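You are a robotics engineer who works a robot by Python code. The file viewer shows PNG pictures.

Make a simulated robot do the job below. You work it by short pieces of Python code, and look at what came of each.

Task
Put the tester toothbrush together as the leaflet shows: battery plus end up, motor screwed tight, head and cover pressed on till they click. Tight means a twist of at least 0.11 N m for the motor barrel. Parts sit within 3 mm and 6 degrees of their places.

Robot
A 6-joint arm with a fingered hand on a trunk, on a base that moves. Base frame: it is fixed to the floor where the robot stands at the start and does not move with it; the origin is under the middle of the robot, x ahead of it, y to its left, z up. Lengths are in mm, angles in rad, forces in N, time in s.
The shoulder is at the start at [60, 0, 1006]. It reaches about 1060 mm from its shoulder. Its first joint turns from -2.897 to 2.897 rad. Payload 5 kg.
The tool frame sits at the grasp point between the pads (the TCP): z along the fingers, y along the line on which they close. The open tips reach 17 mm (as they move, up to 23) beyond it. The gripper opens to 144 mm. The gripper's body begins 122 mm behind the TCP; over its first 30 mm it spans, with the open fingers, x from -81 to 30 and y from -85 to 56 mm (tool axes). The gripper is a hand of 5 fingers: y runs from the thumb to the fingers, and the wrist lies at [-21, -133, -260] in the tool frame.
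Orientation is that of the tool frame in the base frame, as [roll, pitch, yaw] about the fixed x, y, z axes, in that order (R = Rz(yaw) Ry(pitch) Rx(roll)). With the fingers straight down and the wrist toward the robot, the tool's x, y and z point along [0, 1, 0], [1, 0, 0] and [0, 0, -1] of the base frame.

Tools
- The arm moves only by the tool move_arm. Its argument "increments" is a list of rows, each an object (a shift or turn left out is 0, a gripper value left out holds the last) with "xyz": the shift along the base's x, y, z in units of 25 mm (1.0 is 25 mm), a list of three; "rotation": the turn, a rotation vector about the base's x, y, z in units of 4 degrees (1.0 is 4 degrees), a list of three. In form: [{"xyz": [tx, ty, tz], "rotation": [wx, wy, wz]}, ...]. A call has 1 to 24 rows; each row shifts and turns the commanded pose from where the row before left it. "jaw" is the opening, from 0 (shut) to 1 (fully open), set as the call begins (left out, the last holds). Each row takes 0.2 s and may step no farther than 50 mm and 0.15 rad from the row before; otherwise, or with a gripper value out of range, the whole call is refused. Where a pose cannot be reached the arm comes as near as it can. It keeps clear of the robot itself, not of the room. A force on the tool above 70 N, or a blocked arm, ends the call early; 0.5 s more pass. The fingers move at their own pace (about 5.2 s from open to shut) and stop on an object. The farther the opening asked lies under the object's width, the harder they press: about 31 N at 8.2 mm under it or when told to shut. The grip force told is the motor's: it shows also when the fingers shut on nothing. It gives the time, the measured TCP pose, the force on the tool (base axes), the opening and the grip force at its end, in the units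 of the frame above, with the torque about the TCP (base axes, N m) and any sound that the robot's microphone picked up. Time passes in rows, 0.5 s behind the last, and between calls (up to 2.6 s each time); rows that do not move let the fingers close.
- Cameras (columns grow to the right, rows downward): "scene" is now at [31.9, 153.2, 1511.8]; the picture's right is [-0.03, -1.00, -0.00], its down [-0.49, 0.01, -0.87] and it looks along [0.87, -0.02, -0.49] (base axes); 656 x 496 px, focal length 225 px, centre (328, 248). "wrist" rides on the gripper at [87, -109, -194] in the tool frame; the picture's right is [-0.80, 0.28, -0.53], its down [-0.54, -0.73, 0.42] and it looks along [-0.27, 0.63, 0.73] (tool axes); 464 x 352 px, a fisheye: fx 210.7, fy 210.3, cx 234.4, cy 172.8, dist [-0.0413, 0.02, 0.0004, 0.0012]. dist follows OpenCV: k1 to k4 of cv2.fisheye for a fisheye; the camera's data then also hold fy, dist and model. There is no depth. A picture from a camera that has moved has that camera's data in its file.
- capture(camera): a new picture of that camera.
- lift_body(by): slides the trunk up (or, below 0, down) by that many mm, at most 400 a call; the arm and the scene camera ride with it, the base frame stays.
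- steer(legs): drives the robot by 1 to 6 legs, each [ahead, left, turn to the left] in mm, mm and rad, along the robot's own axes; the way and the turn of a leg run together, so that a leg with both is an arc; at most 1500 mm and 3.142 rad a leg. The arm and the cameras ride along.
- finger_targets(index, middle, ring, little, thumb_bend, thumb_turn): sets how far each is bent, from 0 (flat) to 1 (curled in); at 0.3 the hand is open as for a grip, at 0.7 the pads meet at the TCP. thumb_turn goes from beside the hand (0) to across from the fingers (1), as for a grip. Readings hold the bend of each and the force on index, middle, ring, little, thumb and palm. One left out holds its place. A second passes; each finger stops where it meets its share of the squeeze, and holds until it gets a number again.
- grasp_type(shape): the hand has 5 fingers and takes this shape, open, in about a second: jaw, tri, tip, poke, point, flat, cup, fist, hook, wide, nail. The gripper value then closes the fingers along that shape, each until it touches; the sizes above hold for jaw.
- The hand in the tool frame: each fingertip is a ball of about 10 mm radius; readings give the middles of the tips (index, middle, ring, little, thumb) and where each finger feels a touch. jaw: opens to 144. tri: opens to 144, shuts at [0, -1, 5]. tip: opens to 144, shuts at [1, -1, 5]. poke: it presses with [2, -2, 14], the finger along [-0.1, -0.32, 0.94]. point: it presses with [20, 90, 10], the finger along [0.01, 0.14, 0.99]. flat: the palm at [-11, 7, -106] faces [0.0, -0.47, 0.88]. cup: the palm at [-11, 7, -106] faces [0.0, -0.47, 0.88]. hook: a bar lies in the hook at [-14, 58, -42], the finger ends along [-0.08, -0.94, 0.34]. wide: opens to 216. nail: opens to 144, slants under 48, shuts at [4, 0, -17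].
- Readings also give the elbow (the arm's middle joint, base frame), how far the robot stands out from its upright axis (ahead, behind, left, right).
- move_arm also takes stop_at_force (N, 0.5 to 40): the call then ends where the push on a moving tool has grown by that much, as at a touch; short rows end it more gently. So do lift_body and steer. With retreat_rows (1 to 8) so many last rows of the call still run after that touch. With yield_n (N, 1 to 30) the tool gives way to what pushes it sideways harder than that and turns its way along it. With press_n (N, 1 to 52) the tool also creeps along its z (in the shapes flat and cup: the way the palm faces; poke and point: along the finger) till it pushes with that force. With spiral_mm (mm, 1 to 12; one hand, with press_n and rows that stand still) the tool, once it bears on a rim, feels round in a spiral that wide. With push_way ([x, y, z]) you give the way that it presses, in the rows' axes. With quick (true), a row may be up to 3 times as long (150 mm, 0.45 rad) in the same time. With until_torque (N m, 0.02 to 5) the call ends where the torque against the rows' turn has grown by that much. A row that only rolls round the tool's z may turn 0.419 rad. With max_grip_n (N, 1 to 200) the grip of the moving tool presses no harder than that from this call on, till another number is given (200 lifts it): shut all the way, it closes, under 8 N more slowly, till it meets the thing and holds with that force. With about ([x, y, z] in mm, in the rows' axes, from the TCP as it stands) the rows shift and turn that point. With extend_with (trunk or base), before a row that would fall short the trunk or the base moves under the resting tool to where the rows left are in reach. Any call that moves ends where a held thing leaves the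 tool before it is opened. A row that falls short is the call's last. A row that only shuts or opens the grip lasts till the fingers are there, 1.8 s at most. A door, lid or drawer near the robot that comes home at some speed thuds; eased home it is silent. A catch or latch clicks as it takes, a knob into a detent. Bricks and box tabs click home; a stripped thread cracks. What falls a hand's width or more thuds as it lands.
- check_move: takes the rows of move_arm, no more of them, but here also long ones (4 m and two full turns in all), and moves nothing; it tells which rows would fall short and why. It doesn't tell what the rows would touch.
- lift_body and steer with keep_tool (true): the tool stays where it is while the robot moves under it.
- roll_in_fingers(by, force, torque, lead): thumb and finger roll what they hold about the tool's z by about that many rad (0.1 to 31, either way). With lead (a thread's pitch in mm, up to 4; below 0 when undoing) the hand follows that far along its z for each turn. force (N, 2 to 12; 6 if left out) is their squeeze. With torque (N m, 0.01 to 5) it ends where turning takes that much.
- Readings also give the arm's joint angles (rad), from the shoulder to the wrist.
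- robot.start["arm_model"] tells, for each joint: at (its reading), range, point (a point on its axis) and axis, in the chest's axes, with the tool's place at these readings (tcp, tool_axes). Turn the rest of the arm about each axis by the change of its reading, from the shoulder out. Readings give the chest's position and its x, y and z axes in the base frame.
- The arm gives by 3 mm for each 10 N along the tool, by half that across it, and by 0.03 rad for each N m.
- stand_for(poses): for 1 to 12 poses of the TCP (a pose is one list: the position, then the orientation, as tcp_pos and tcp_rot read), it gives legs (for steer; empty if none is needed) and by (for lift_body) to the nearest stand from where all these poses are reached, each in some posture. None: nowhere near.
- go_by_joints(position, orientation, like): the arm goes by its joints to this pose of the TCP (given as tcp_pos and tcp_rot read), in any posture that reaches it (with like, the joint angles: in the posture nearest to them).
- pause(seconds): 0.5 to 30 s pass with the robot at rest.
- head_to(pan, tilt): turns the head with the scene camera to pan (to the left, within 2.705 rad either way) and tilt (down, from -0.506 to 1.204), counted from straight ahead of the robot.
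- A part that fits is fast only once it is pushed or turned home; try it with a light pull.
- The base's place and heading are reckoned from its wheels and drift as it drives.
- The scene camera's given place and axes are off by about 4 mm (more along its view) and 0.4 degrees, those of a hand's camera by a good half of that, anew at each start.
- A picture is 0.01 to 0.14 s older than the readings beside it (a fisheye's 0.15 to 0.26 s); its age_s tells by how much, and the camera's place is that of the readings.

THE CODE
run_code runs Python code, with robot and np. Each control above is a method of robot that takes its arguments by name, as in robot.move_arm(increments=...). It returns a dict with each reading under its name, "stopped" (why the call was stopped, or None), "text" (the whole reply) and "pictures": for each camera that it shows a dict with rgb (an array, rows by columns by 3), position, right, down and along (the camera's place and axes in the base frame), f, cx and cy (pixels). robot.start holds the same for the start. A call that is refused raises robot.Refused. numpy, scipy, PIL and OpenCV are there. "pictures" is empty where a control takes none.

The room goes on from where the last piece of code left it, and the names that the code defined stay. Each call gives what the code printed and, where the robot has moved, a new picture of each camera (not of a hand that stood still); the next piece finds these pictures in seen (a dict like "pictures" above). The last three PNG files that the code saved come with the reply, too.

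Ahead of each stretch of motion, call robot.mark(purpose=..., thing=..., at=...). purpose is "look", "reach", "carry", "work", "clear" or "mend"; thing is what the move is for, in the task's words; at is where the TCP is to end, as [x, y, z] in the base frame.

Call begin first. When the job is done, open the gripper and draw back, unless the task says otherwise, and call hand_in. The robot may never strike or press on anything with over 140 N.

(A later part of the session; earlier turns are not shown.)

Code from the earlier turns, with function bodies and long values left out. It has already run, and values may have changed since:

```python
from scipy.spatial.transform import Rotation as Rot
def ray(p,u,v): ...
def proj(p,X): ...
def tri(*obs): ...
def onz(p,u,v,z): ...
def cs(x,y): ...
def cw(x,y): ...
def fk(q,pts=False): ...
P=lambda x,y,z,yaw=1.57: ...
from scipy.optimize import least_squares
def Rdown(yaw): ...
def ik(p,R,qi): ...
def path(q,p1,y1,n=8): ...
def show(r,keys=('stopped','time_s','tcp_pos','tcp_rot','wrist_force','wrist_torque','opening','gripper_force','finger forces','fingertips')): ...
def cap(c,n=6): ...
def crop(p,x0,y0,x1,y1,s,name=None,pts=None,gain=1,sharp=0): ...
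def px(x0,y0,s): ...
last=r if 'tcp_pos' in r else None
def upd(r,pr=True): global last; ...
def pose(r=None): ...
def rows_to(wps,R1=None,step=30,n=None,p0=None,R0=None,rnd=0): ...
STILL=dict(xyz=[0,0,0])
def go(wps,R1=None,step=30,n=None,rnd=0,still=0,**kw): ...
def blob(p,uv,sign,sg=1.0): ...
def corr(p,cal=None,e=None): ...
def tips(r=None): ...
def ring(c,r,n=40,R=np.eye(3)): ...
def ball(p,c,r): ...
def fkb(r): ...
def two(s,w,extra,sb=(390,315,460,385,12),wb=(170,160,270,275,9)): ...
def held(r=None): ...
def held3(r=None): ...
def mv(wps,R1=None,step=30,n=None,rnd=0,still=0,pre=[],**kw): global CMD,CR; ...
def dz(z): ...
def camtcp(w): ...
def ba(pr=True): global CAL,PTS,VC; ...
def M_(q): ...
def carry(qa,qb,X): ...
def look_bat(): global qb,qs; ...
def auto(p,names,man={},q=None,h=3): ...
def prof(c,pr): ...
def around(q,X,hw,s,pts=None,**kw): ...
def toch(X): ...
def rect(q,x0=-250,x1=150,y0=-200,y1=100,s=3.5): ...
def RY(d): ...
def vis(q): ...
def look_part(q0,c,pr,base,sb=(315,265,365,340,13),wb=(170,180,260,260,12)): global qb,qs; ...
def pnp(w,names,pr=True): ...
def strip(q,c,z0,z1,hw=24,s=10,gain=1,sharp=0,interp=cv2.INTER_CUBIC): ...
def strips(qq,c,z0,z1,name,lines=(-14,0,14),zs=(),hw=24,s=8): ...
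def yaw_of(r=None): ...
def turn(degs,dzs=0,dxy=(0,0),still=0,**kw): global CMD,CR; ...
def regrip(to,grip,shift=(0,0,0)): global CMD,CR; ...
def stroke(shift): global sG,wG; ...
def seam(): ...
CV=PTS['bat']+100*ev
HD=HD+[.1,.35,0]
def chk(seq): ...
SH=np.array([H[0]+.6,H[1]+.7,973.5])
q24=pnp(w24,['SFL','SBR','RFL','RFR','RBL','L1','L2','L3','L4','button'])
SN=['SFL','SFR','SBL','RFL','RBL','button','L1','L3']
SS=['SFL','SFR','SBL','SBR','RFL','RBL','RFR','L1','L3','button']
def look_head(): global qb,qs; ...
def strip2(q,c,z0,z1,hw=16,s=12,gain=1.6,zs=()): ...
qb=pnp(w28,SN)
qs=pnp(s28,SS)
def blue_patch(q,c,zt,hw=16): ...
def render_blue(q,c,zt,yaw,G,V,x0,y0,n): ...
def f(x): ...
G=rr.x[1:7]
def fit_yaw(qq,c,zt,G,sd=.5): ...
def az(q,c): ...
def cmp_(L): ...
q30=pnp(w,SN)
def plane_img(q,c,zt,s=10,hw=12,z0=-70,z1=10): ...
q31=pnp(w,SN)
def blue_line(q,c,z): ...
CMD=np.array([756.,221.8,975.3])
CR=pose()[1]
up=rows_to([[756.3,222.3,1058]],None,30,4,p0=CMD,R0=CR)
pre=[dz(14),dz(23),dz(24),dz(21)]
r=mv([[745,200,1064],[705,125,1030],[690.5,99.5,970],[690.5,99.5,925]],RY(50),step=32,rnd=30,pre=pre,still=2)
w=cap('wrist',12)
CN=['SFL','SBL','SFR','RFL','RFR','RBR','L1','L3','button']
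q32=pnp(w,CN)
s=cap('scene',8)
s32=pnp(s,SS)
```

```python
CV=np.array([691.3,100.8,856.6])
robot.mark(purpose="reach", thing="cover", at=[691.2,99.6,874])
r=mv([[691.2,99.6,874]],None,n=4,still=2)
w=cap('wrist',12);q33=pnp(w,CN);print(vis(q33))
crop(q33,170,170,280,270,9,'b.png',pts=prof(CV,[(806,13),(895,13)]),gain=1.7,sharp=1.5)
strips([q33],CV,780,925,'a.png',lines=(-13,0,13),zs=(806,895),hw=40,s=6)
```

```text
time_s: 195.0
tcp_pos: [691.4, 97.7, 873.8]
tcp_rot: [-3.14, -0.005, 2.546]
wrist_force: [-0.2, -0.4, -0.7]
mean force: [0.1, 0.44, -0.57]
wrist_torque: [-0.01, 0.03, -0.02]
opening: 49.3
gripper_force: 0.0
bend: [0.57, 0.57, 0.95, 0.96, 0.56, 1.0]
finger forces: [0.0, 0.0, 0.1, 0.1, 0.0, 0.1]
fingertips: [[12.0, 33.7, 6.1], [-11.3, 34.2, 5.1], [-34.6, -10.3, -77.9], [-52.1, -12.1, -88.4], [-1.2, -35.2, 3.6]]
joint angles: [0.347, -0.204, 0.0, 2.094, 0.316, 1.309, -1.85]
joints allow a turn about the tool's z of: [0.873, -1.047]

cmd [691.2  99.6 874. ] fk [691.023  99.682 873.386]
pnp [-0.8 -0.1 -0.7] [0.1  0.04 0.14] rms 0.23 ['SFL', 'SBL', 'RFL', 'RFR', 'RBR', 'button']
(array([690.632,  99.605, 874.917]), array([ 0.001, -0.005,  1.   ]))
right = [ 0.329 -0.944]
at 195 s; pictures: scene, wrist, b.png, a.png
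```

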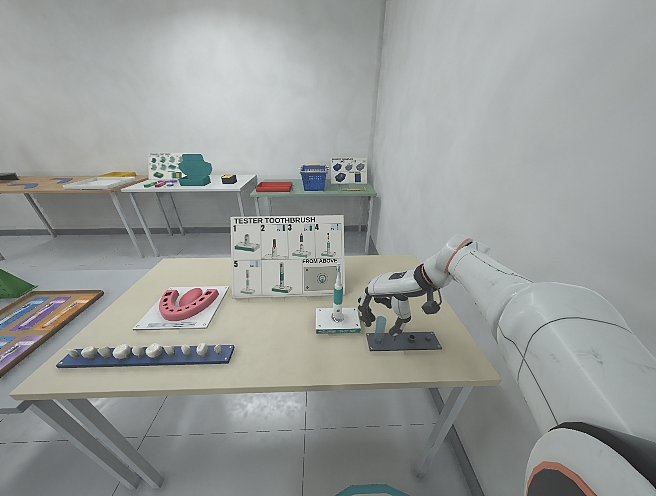

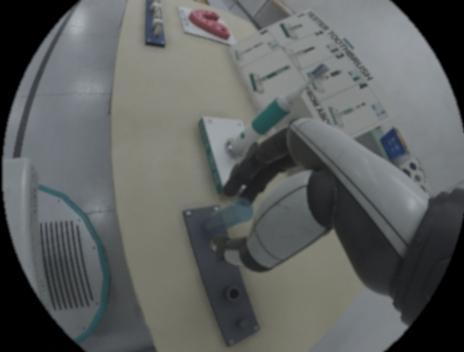

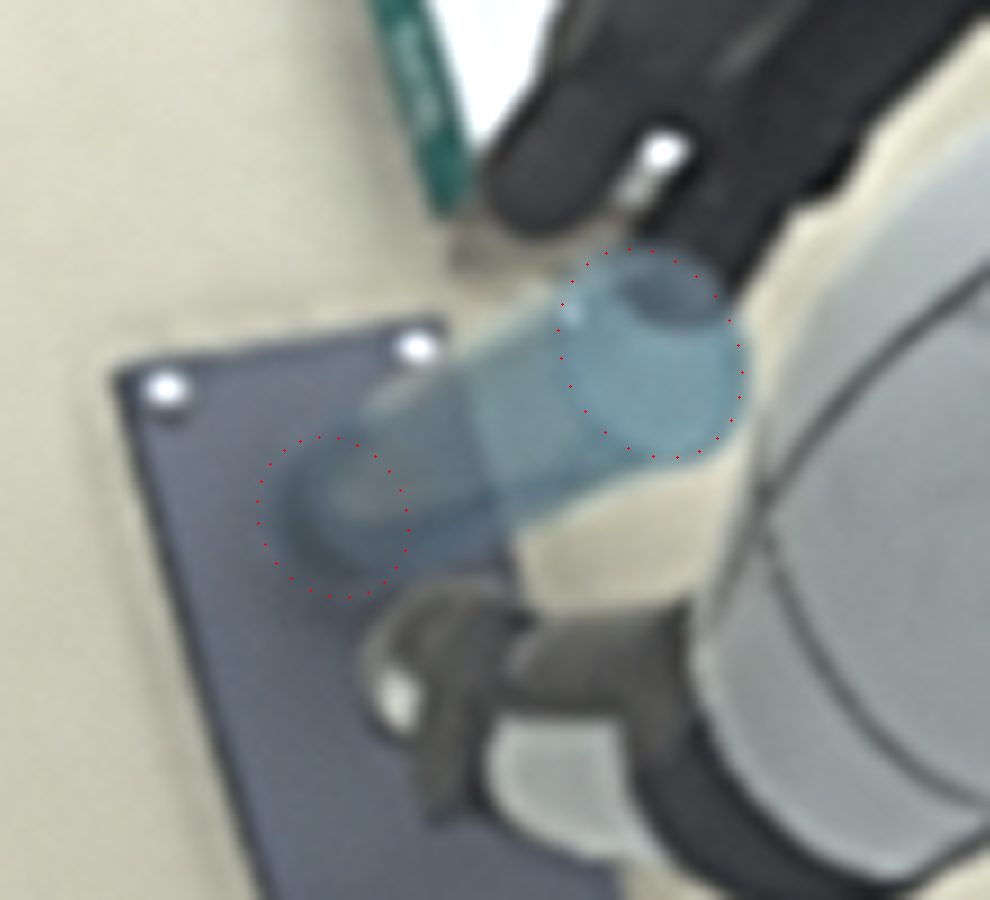

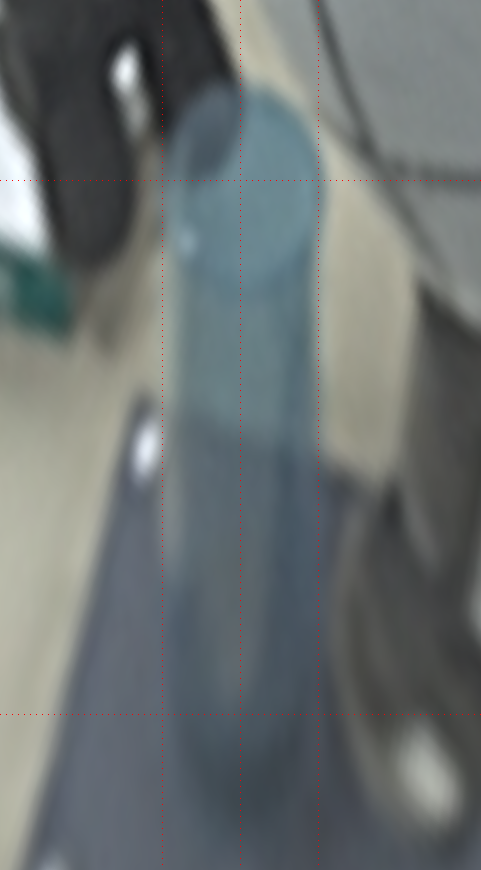

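```python
r=upd(robot.move_arm(increments=[STILL]*3,jaw=0,max_grip_n=7))
print(fkb(r));print(held3())
w=cap('wrist',12);q34=pnp(w,CN);print(vis(q34));s=cap('scene',8);s34=pnp(s,SS)
crop(q34,170,170,280,270,9,'b.png',pts=prof(CV,[(806,13.5),(895,13.5)]),gain=1.7,sharp=1.5)
strips([q34,s34],CV,780,925,'a.png',lines=(-13.5,0,13.5),zs=(806,895),hw=40,s=6)
```

```text
time_s: 197.7
tcp_pos: [691.4, 97.7, 874.1]
tcp_rot: [-3.141, -0.005, 2.546]
wrist_force: [0.5, -0.4, -0.6]
mean force: [0.0, 0.13, -0.02]
wrist_torque: [-0.02, -0.04, 0.03]
opening: 18.8
gripper_force: 4.5
bend: [0.66, 0.67, 1.0, 1.0, 0.62, 1.0]
finger forces: [2.7, 2.0, 0.0, 0.0, 4.6, 0.0]
fingertips: [[12.1, 16.1, 6.2], [-12.3, 17.0, 5.2], [-34.8, -8.9, -89.3], [-52.3, -9.2, -98.3], [-0.2, -26.7, 4.8]]
touch: [[8.1, 7.4, 6.0], [-8.1, 8.1, 5.3], -, -, [0.0, -16.3, 4.0]]
joint angles: [0.347, -0.206, 0.0, 2.094, 0.318, 1.309, -1.85]
joints allow a turn about the tool's z of: [0.873, -1.047]

[691.112 100.129 874.424]
True
pnp [-0.1  0.1 -1. ] [0.08 0.01 0.13] rms 0.10 ['SFL', 'SBL', 'RFL', 'RFR', 'RBR', 'button']
(array([691.307,  99.892, 874.875]), array([ 0.001, -0.005,  1.   ]))
pnp [ 1.1 -0.3 -0.8] [ 0.   -0.01  0.05] rms 0.21 ['SFL', 'SFR', 'SBL', 'SBR', 'RFL', 'RBL', 'RFR', 'L1', 'L3', 'button']
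right = [ 0.329 -0.944]
right = [-0.233 -0.972]
at 198 s; pictures: scene, wrist, b.png, a.png
```

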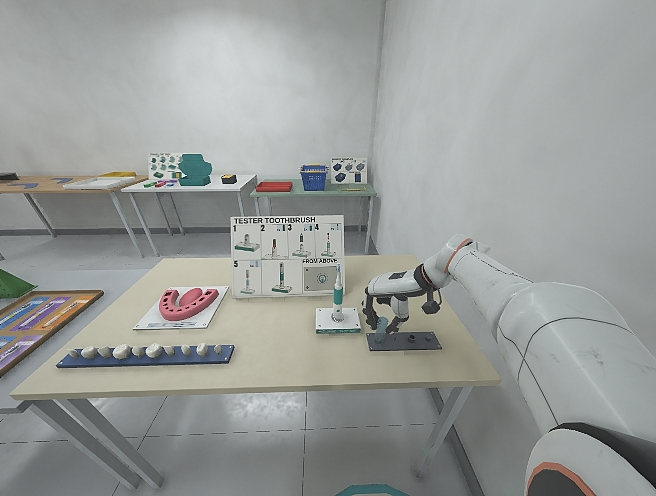

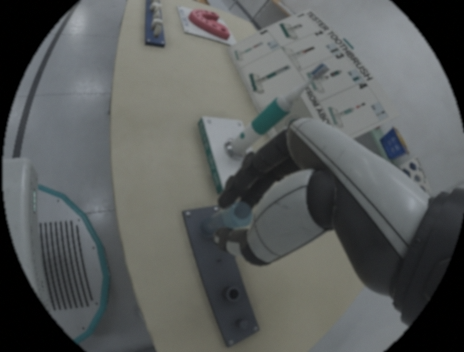

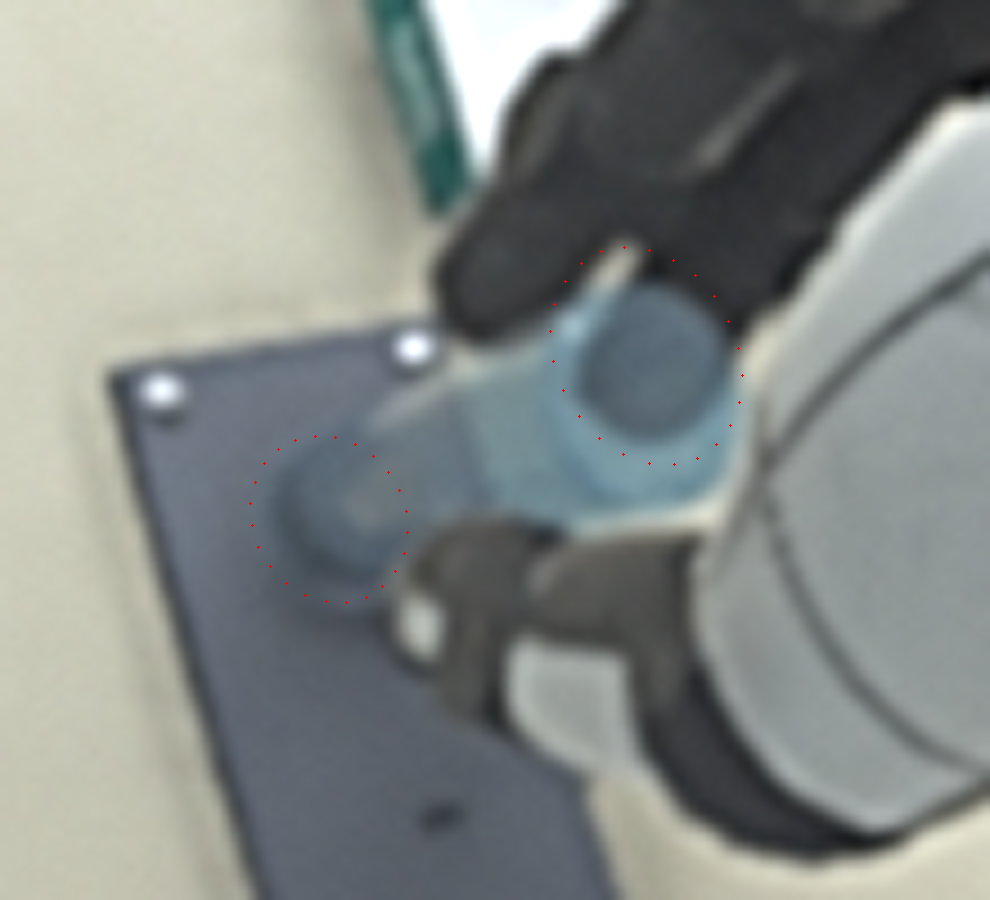

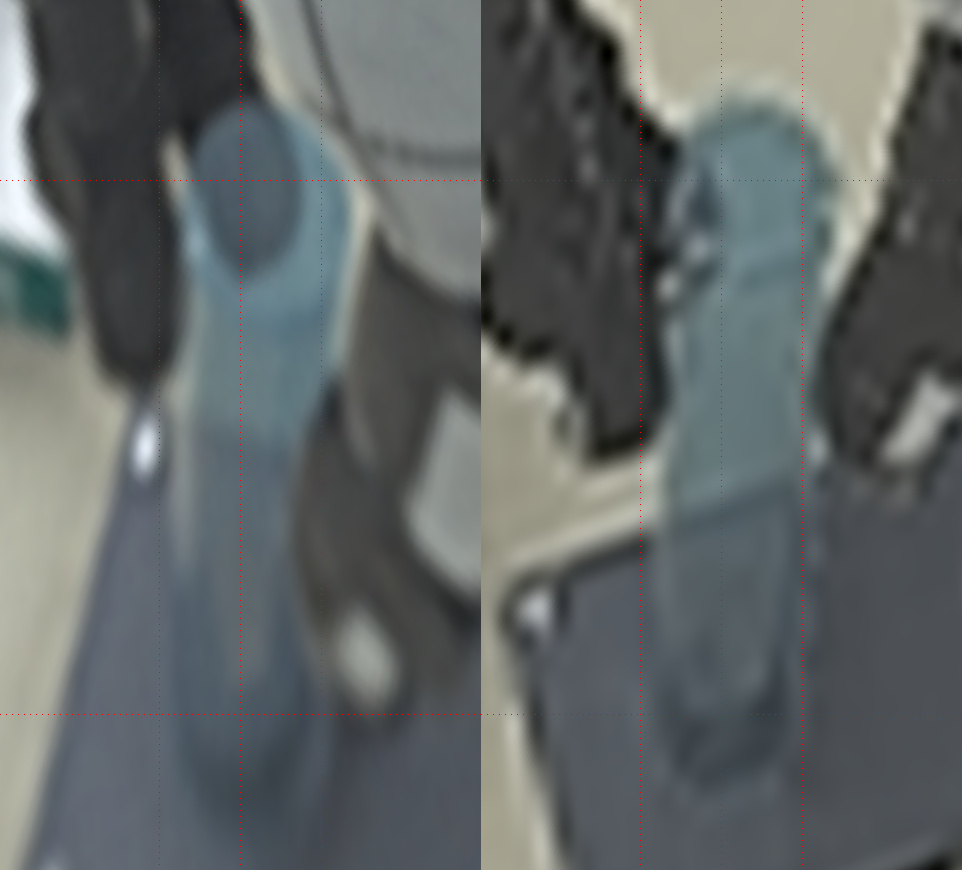

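```python
robot.mark(purpose="carry", thing="cover", at=[757,226,1018])
r=mv([[691.2,99.6,925],[700,112,990]],None,n=9,rnd=20,still=1)
print(held3())
w=cap('wrist',14);s=cap('scene',10)
print({k:proj(corr(w),PTS[k]).round(0).tolist() for k in PTS})
```

```text
time_s: 200.0
tcp_pos: [697.8, 110.1, 991.4]
tcp_rot: [-3.141, -0.005, 2.548]
wrist_force: [-0.2, 0.4, 0.7]
wrist_torque: [-0.04, 0.01, -0.02]
opening: 18.8
gripper_force: 4.7
bend: [0.66, 0.67, 1.0, 1.0, 0.62, 1.0]
finger forces: [2.7, 2.1, 0.0, 0.0, 4.3, 0.0]
fingertips: [[12.1, 16.1, 6.2], [-12.3, 17.0, 5.2], [-36.2, -6.7, -90.1], [-52.3, -9.2, -98.3], [-0.2, -26.7, 4.8]]
touch: [[7.8, 7.7, 6.0], [-7.1, 8.9, 6.3], -, -, [-0.1, -16.0, 3.6]]
joint angles: [0.312, -0.218, 0.0, 1.817, 0.148, 1.574, -1.735]
joints allow a turn about the tool's z of: [2.967, -1.047]

cmd [700. 112. 990.] fk [698.814 111.194 992.063]
True
{'L1': [264.0, 129.0], 'L2': [281.0, 169.0], 'L3': [242.0, 140.0], 'L4': [257.0, 180.0], 'RBL': [186.0, 231.0], 'RBR': [216.0, 323.0], 'RFL': [164.0, 235.0], 'RFR': [195.0, 331.0], 'SBL': [209.0, 158.0], 'SBR': [223.0, 207.0], 'SFL': [182.0, 159.0], 'SFR': [195.0, 212.0], 'bat': [204.0, 298.0], 'button': [206.0, 174.0], 'cover': [196.0, 238.0], 'head': [202.0, 270.0], 'hole': [219.0, 167.0], 'shaft': [222.0, 326.0]}
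at 200 s; pictures: scene, wrist
```

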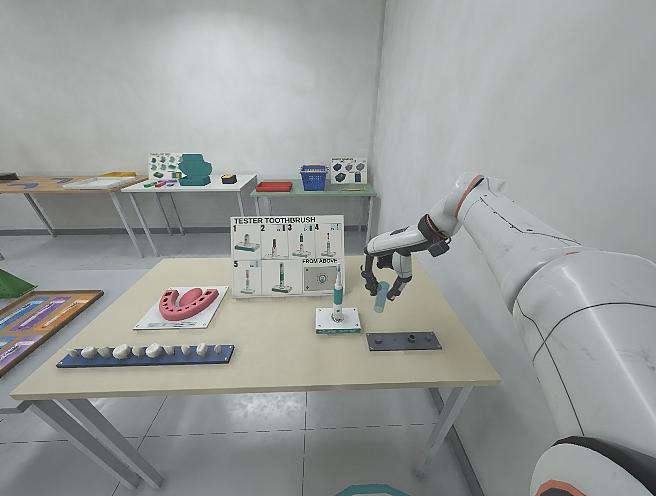

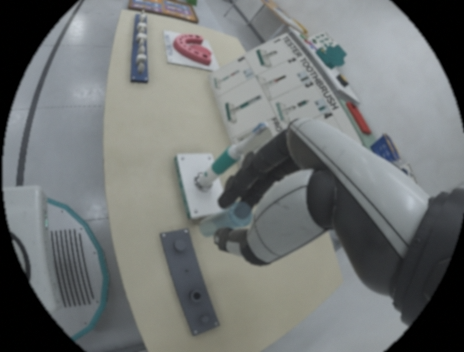

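```python
q35=pnp(w,['SFL','SBL','SFR','RFL','RBL','RFR','RBR','L1','button']);s35=pnp(s,SS);print(vis(q35))
ty=RY(50)[:,1]
M0=carry(q34,q35,np.array([691.3,100.6,806]));T0=carry(q34,q35,np.array([691.3,100.6,895])-ty*6)
print(M0,T0)
def ring3(c,ax,r,n=32):
    ax=ax/np.linalg.norm(ax);u=np.cross(ax,[0,1,0]);u/=np.linalg.norm(u);v=np.cross(ax,u);t=np.linspace(0,2*np.pi,n,endpoint=False)
    return c+r*(np.outer(np.cos(t),u)+np.outer(np.sin(t),v))
def cov_pts(M,T,r=13.5): return np.vstack([ring3(M,T-M,r),ring3(T,T-M,r)])
crop(q35,185,190,265,255,13,'a.png',pts=cov_pts(M0,T0),gain=1.7,sharp=1.5)
crop(s35,362,272,402,322,20,'b.png',pts=cov_pts(M0,T0))
crop(q35,150,190,265,265,9,'c.png',gain=1.7,sharp=1.5)
```

```text
pnp [ 0.3 -0.4 -0.9] [ 0.    0.   -0.02] rms 0.11 ['SFL', 'SBL', 'SFR', 'RFL', 'RBL', 'RFR', 'RBR', 'button']
pnp [ 0.5 -0.2 -0.6] [ 0.   -0.    0.09] rms 0.20 ['SFL', 'SBL', 'SBR', 'RFL', 'RBL', 'RFR', 'L1', 'L3', 'button']
(array([698.929, 110.685, 992.924]), array([ 0.002, -0.002,  1.   ]))
[698.833 111.188 924.05 ] [ 695.608  106.468 1013.066]
at 200 s; pictures: a.png, b.png, c.png
```

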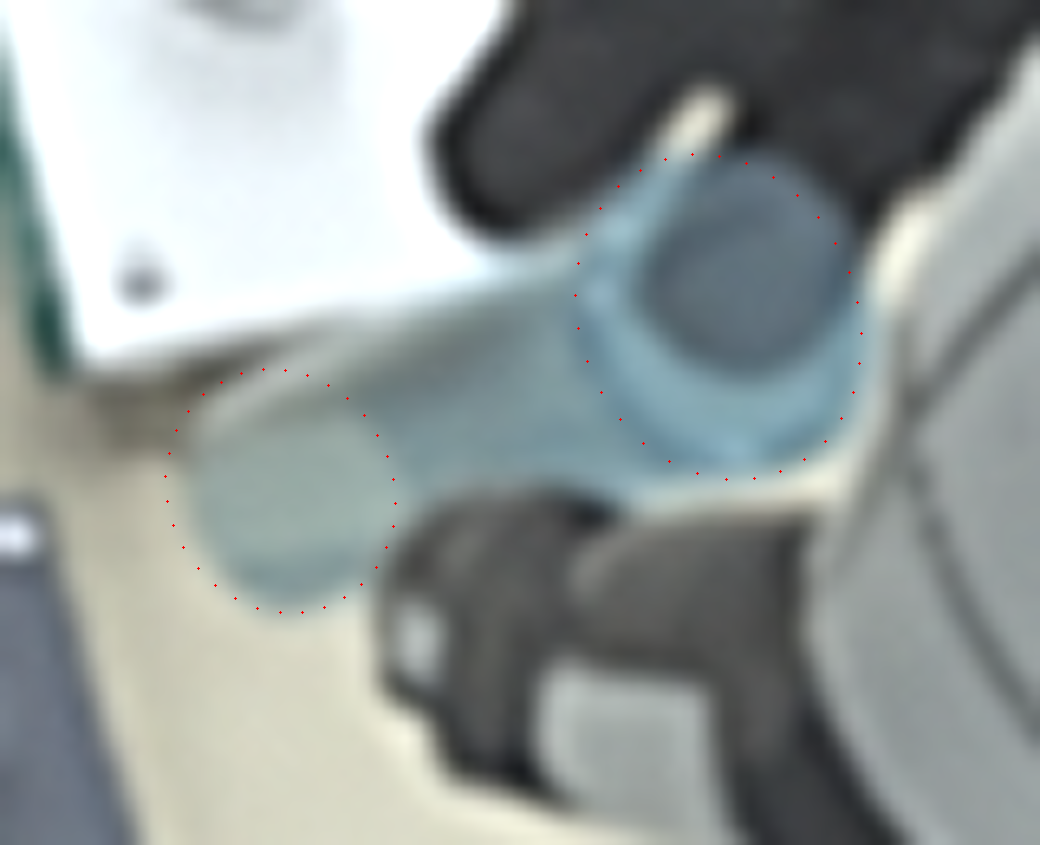

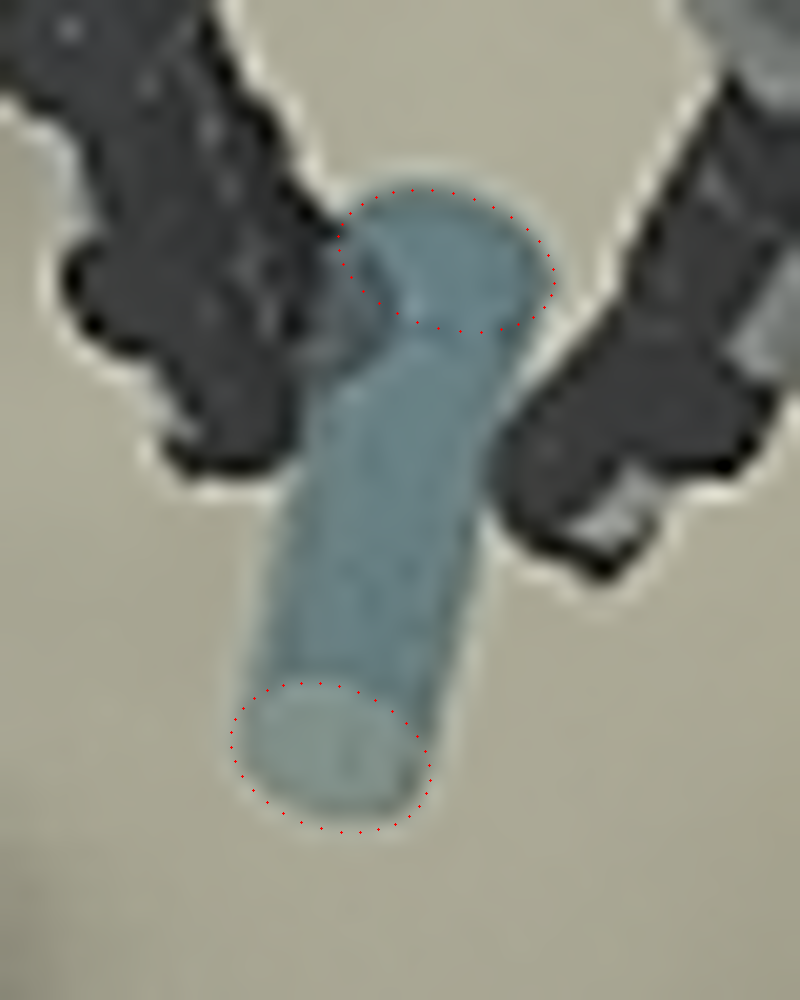

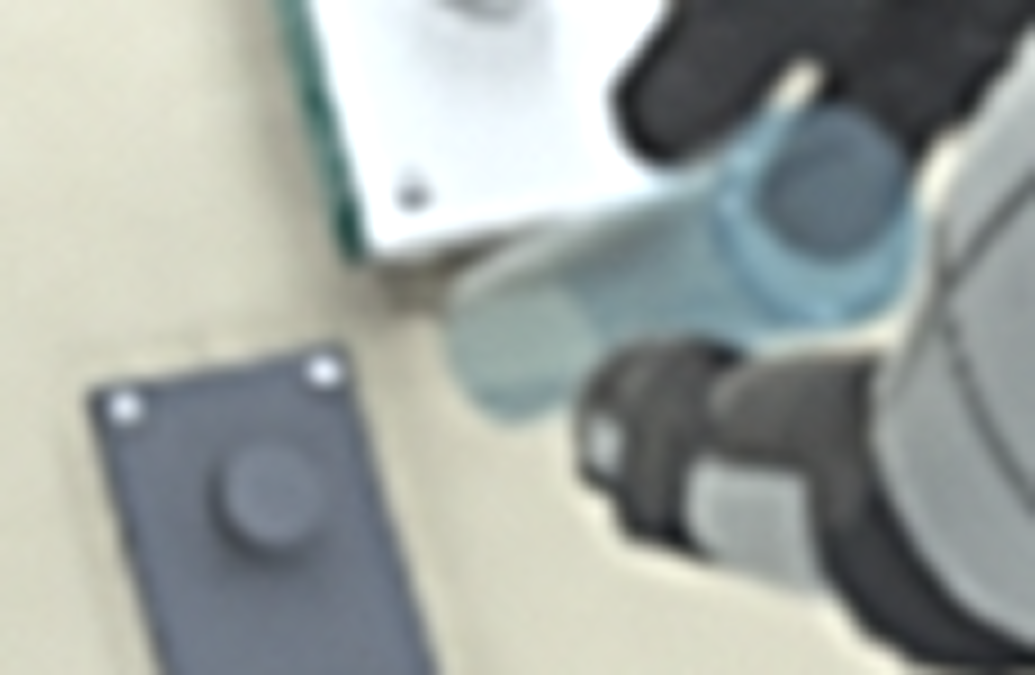

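```python
M35=M0+[.8,0,.9];T35=T0+[0,0,.7]
ax=(T35-M35)/np.linalg.norm(T35-M35);rv=np.cross(ax,[0,0,1]);print(np.degrees(rv))
R1=Rot.from_rotvec(rv).as_matrix()@CR
r=mv([[712,135,1070],[738,187,1120],[758.5,225.6,1117],[758.5,225.6,1109]],R1,n=10,rnd=25,still=3,max_grip_n=12)
print(held3())
w=cap('wrist',14);s=cap('scene',10)
print({k:proj(corr(w),PTS[k]).round(0).tolist() for k in PTS})
```

```text
[-3.037  2.59   0.   ]
time_s: 202.9
tcp_pos: [758.3, 224.4, 1107.9]
tcp_rot: [-3.068, -0.009, 2.545]
wrist_force: [-0.4, 0.2, 0.0]
mean force: [0.03, 0.33, -0.32]
wrist_torque: [0.0, 0.03, -0.01]
opening: 15.8
gripper_force: 8.4
bend: [0.67, 0.67, 1.0, 1.0, 0.63, 1.0]
finger forces: [4.0, 3.6, 0.1, 0.0, 8.3, 0.0]
fingertips: [[12.4, 15.5, 5.4], [-12.5, 14.4, 5.7], [-34.7, -5.9, -92.7], [-52.0, -7.6, -99.4], [0.3, -25.0, 4.2]]
touch: [[9.0, 8.0, 6.2], [-8.1, 8.4, 6.3], -, -, [0.5, -15.7, 4.0]]
joint angles: [-0.014, 0.054, 0.0, 1.223, -0.126, 1.782, -1.363]
joints allow a turn about the tool's z of: [2.094, -0.873]

cmd [ 758.5  225.6 1109. ] fk [ 759.059  225.394 1108.968]
True
{'L1': [234.0, 181.0], 'L2': [247.0, 225.0], 'L3': [213.0, 190.0], 'L4': [225.0, 231.0], 'RBL': [157.0, 281.0], 'RBR': [182.0, 350.0], 'RFL': [139.0, 285.0], 'RFR': [165.0, 355.0], 'SBL': [178.0, 214.0], 'SBR': [190.0, 260.0], 'SFL': [152.0, 218.0], 'SFR': [164.0, 267.0], 'bat': [169.0, 336.0], 'button': [170.0, 239.0], 'cover': [158.0, 299.0], 'head': [164.0, 320.0], 'hole': [179.0, 237.0], 'shaft': [180.0, 359.0]}
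at 203 s; pictures: scene, wrist
```

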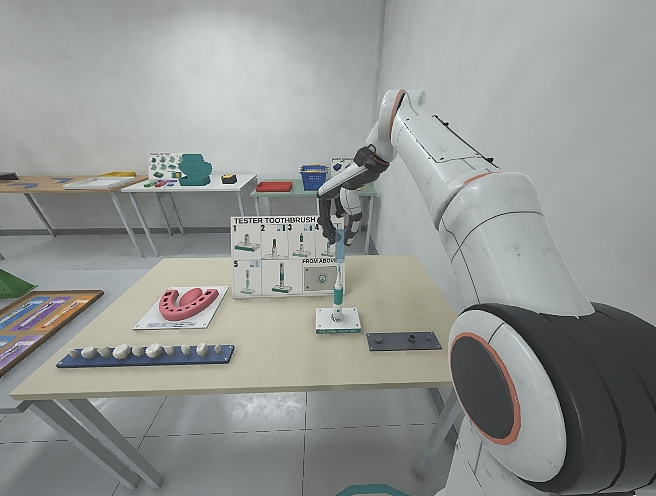

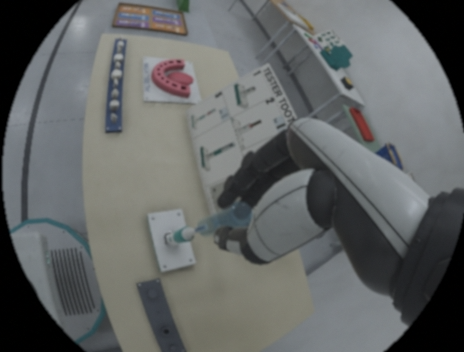

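```python
BN=['SFL','SBL','SFR','SBR','RFL','RBL','L3','button']
def look_cov(qref,Mref,Tref,new=True,names=None,z0=900,z1=1150,sc=4):
    global qb,qs,w,s
    if new:w=cap('wrist',14);s=cap('scene',10)
    qb=pnp(w,names or BN);qs=pnp(s,SS)
    M=carry(qref,qb,Mref);T=carry(qref,qb,Tref);print('G',vis(qb)[0].round(1),'M-SH',(M-[SH[0],SH[1],0]).round(1),'T-SH',(T-[SH[0],SH[1],0]).round(1))
    crop(qb,170,190,265,260,11,'a.png',pts=cov_pts(M,T,12.6),gain=1.7,sharp=1.5)
    u,v=proj(qs,(M+T)/2).round().astype(int)
    crop(qs,u-20,v-24,u+20,v+36,16,'b.png',pts=cov_pts(M,T,12.6))
    strips([qb,qs],SH,z0,z1,'c.png',lines=(-13,0,13),zs=(949.5,957,1033),hw=30,s=sc)
    return M,T
M,T=look_cov(q35,M35,T35,new=False);q36,s36=qb,qs
```

```text
pnp [-0.9 -0.4  0. ] [-0.05 -0.03  0.04] rms 0.11 ['SFL', 'SBL', 'SFR', 'SBR', 'RFL', 'RBL', 'L3']
pnp [ 1.6 -0.3 -0.7] [-0.01 -0.01  0.02] rms 0.23 ['SFL', 'SFR', 'SBL', 'SBR', 'RFL', 'RBL', 'RFR', 'L1', 'L3', 'button']
G [ 759.2  225.1 1111.2] M-SH [  -1.8   -1.8 1043.3] T-SH [  -1.9   -1.4 1132.3]
right = [ 0.248 -0.969]
right = [ 0.025 -1.   ]
at 203 s; pictures: a.png, b.png, c.png
```

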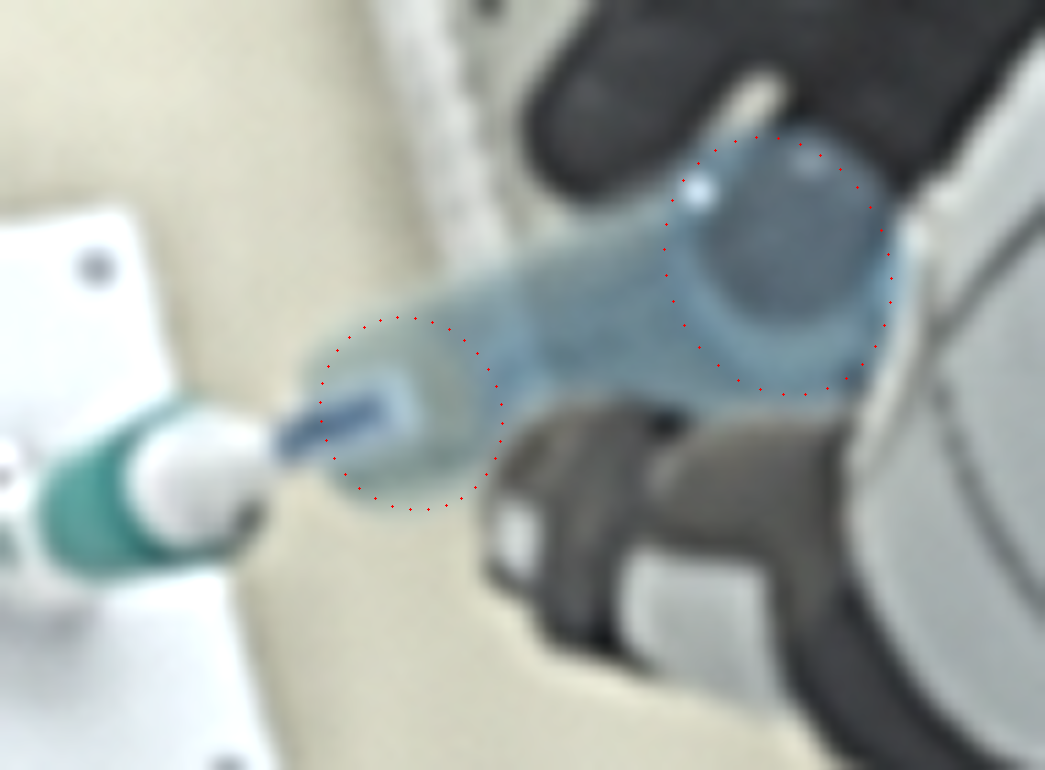

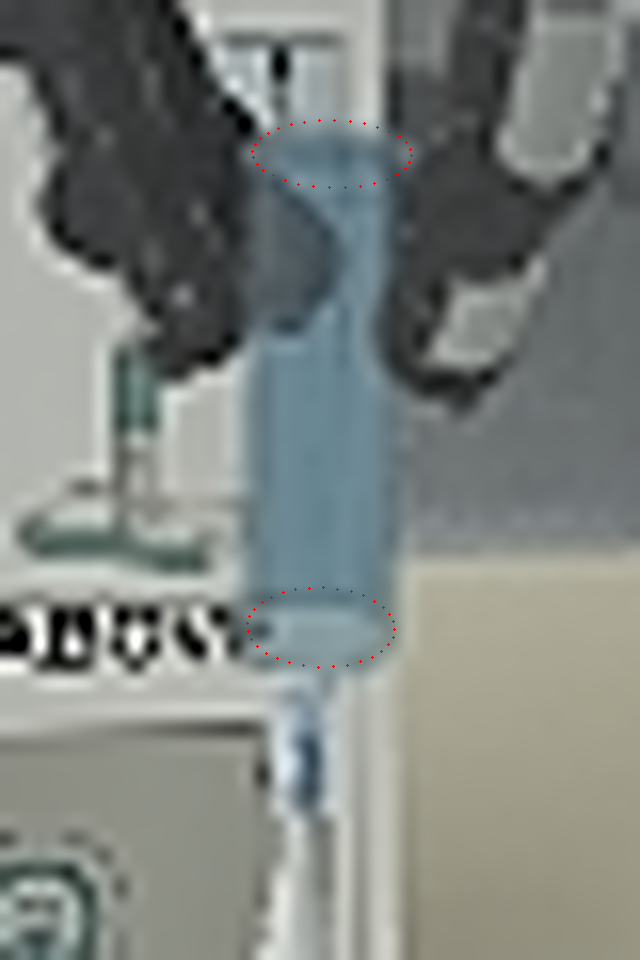

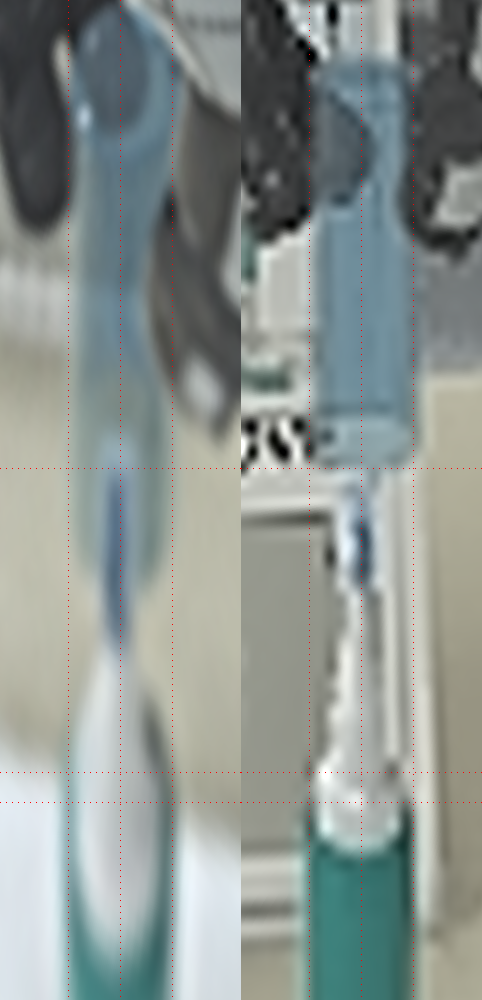

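```python
def refit(X,obs,prior=(5,5,1.0)):
    def f(d): return np.concatenate([(proj(q,X+d)-proj(q,X)-np.array(o))/sd for q,o,sd in obs]+[d/np.array(prior)])
    r=least_squares(f,np.zeros(3));print('d',r.x.round(2),'res',r.fun.round(1));return X+r.x
M36=refit(M,[(q36,(-1.9,0),.4),(s36,(-.1,.6),.25)])
T36=refit(T,[(q36,(.35,-.25),.4),(s36,(0,.3),.6)])
print(M36-SH*[1,1,0],T36-SH*[1,1,0])
crop(q36,188,210,228,245,26,'a.png',pts=np.vstack([ring3(M36,T36-M36,12.4,24)]),gain=1.7,sharp=2)
crop(q36,160,215,210,255,20,'b.png',pts=prof(SH,[(949.5,14),(957,11.5)]),gain=1.4,sharp=2)
crop(s36,325,215,355,300,12,'c.png',pts=np.vstack([cov_pts(M36,T36,12.6),prof(SH,[(949.5,14),(957,11.5)])]))
```

```text
d [-2.82  0.22 -0.1 ] res [ 0.   0.1 -0.1 -0.1 -0.6  0.  -0.1]
d [ 0.57  0.24 -0.19] res [-0.1  0.1 -0.1 -0.5  0.1  0.  -0.2]
[  -4.583   -1.569 1043.218] [  -1.336   -1.132 1132.156]
at 203 s; pictures: a.png, b.png, c.png
```

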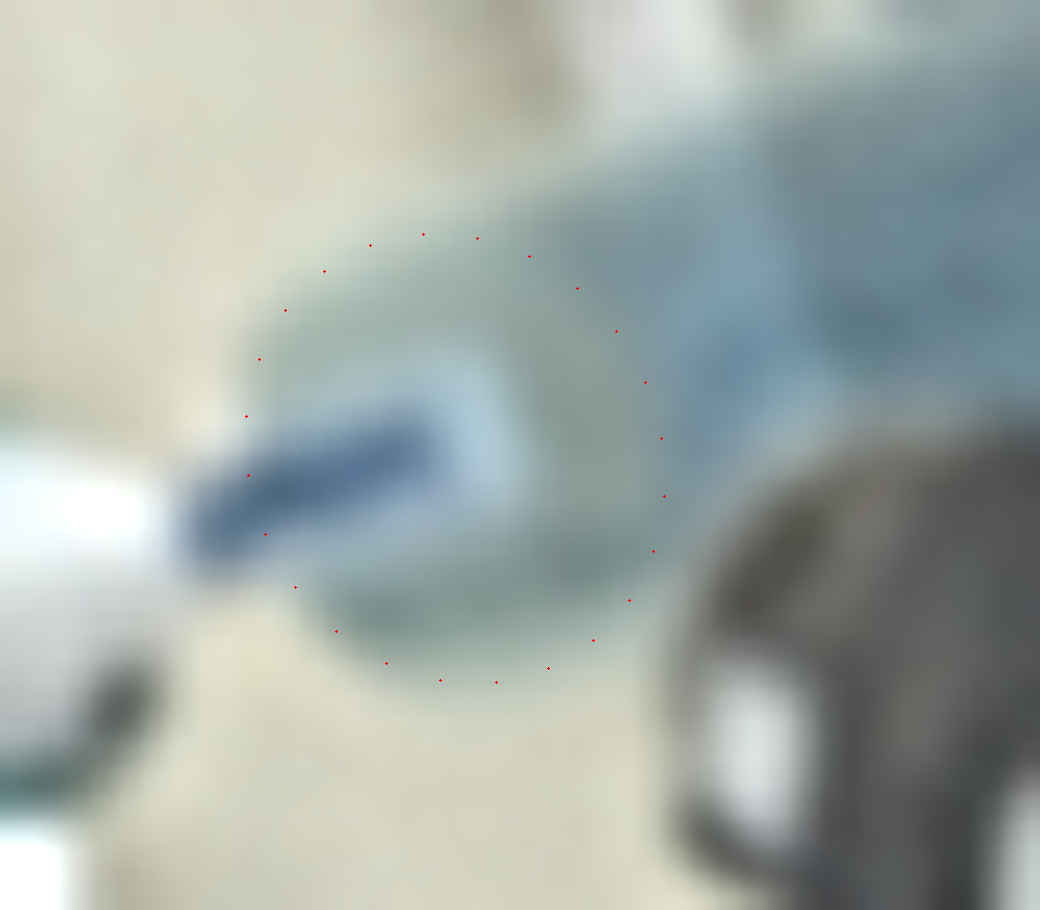

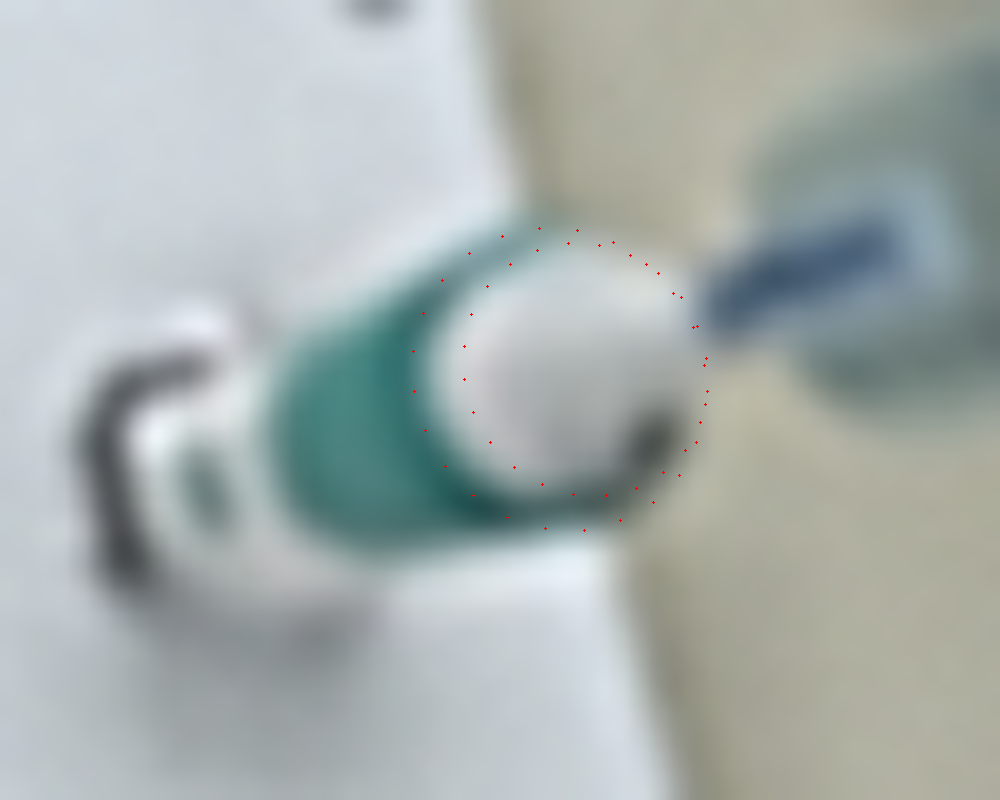

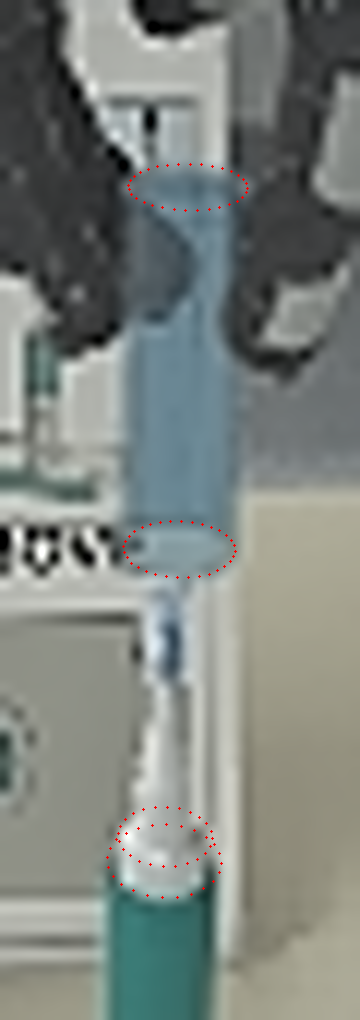

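```python
ax=(T36-M36)/np.linalg.norm(T36-M36);rv=np.cross(ax,[0,0,1]);print(np.degrees(rv))
rows=[dict(xyz=[0.1/25,1.2/25,-2.5/25],rotation=(np.degrees(rv)/4).tolist()),dz(-4),dz(-5),dz(-5),dz(-5)]+[dict(xyz=[1.8/11/25,0,-5/25])]*11+[STILL]*2
r=upd(robot.move_arm(increments=rows,stop_at_force=3))
CR=Rot.from_rotvec(rv).as_matrix()@CR
CMD=CMD+sum(np.array(x.get('xyz',[0,0,0]))*25 for x in rows)
if r['stopped']:CMD=(pose()[0]+fkb(last))/2
print(CMD,fkb(r),r['stopped'])
M,T=look_cov(q36,M36,T36,names=['SFL','SBL','SFR','RFL','RBL','L1','L3','button'],z0=900,z1=1080,sc=5);q37,s37=qb,qs
```

```text
[ 0.281 -2.09   0.   ]
time_s: 206.6
tcp_pos: [758.1, 226.9, 1032.1]
tcp_rot: [-3.095, 0.013, 2.545]
wrist_force: [0.2, 0.4, 0.3]
mean force: [-0.02, 0.04, -0.02]
wrist_torque: [0.01, -0.02, 0.0]
opening: 15.8
gripper_force: 7.9
bend: [0.67, 0.67, 1.0, 1.0, 0.63, 1.0]
finger forces: [4.0, 3.7, 0.0, 0.0, 8.3, 0.0]
fingertips: [[12.4, 15.5, 5.4], [-12.5, 14.4, 5.7], [-34.7, -5.9, -92.7], [-52.0, -7.6, -99.4], [0.3, -25.0, 4.2]]
touch: [[8.6, 7.6, 6.5], [-8.4, 8.2, 5.8], -, -, [0.4, -16.0, 3.1]]
joint angles: [-0.016, -0.038, 0.0, 1.525, 0.024, 1.491, -1.344]
joints allow a turn about the tool's z of: [2.443, -1.047]

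[ 760.4  226.8 1032.5] [ 759.358  228.304 1032.854] None
pnp [0.7 0.7 0.4] [0.03 0.01 0.  ] rms 0.15 ['SFL', 'SBL', 'SFR', 'RFL', 'RBL', 'button']
pnp [ 1.1 -0.2 -0.3] [-0.01  0.01  0.02] rms 0.25 ['SFL', 'SFR', 'SBL', 'SBR', 'RFL', 'RBL', 'RFR', 'L1', 'L3', 'button']
G [ 760.1  228.4 1034.1] M-SH [ -1.5   2.5 966. ] T-SH [  -1.1    1.9 1055. ]
right = [ 0.231 -0.973]
right = [ 0.025 -1.   ]
at 207 s; pictures: scene, wrist, a.png, b.png, c.png
```

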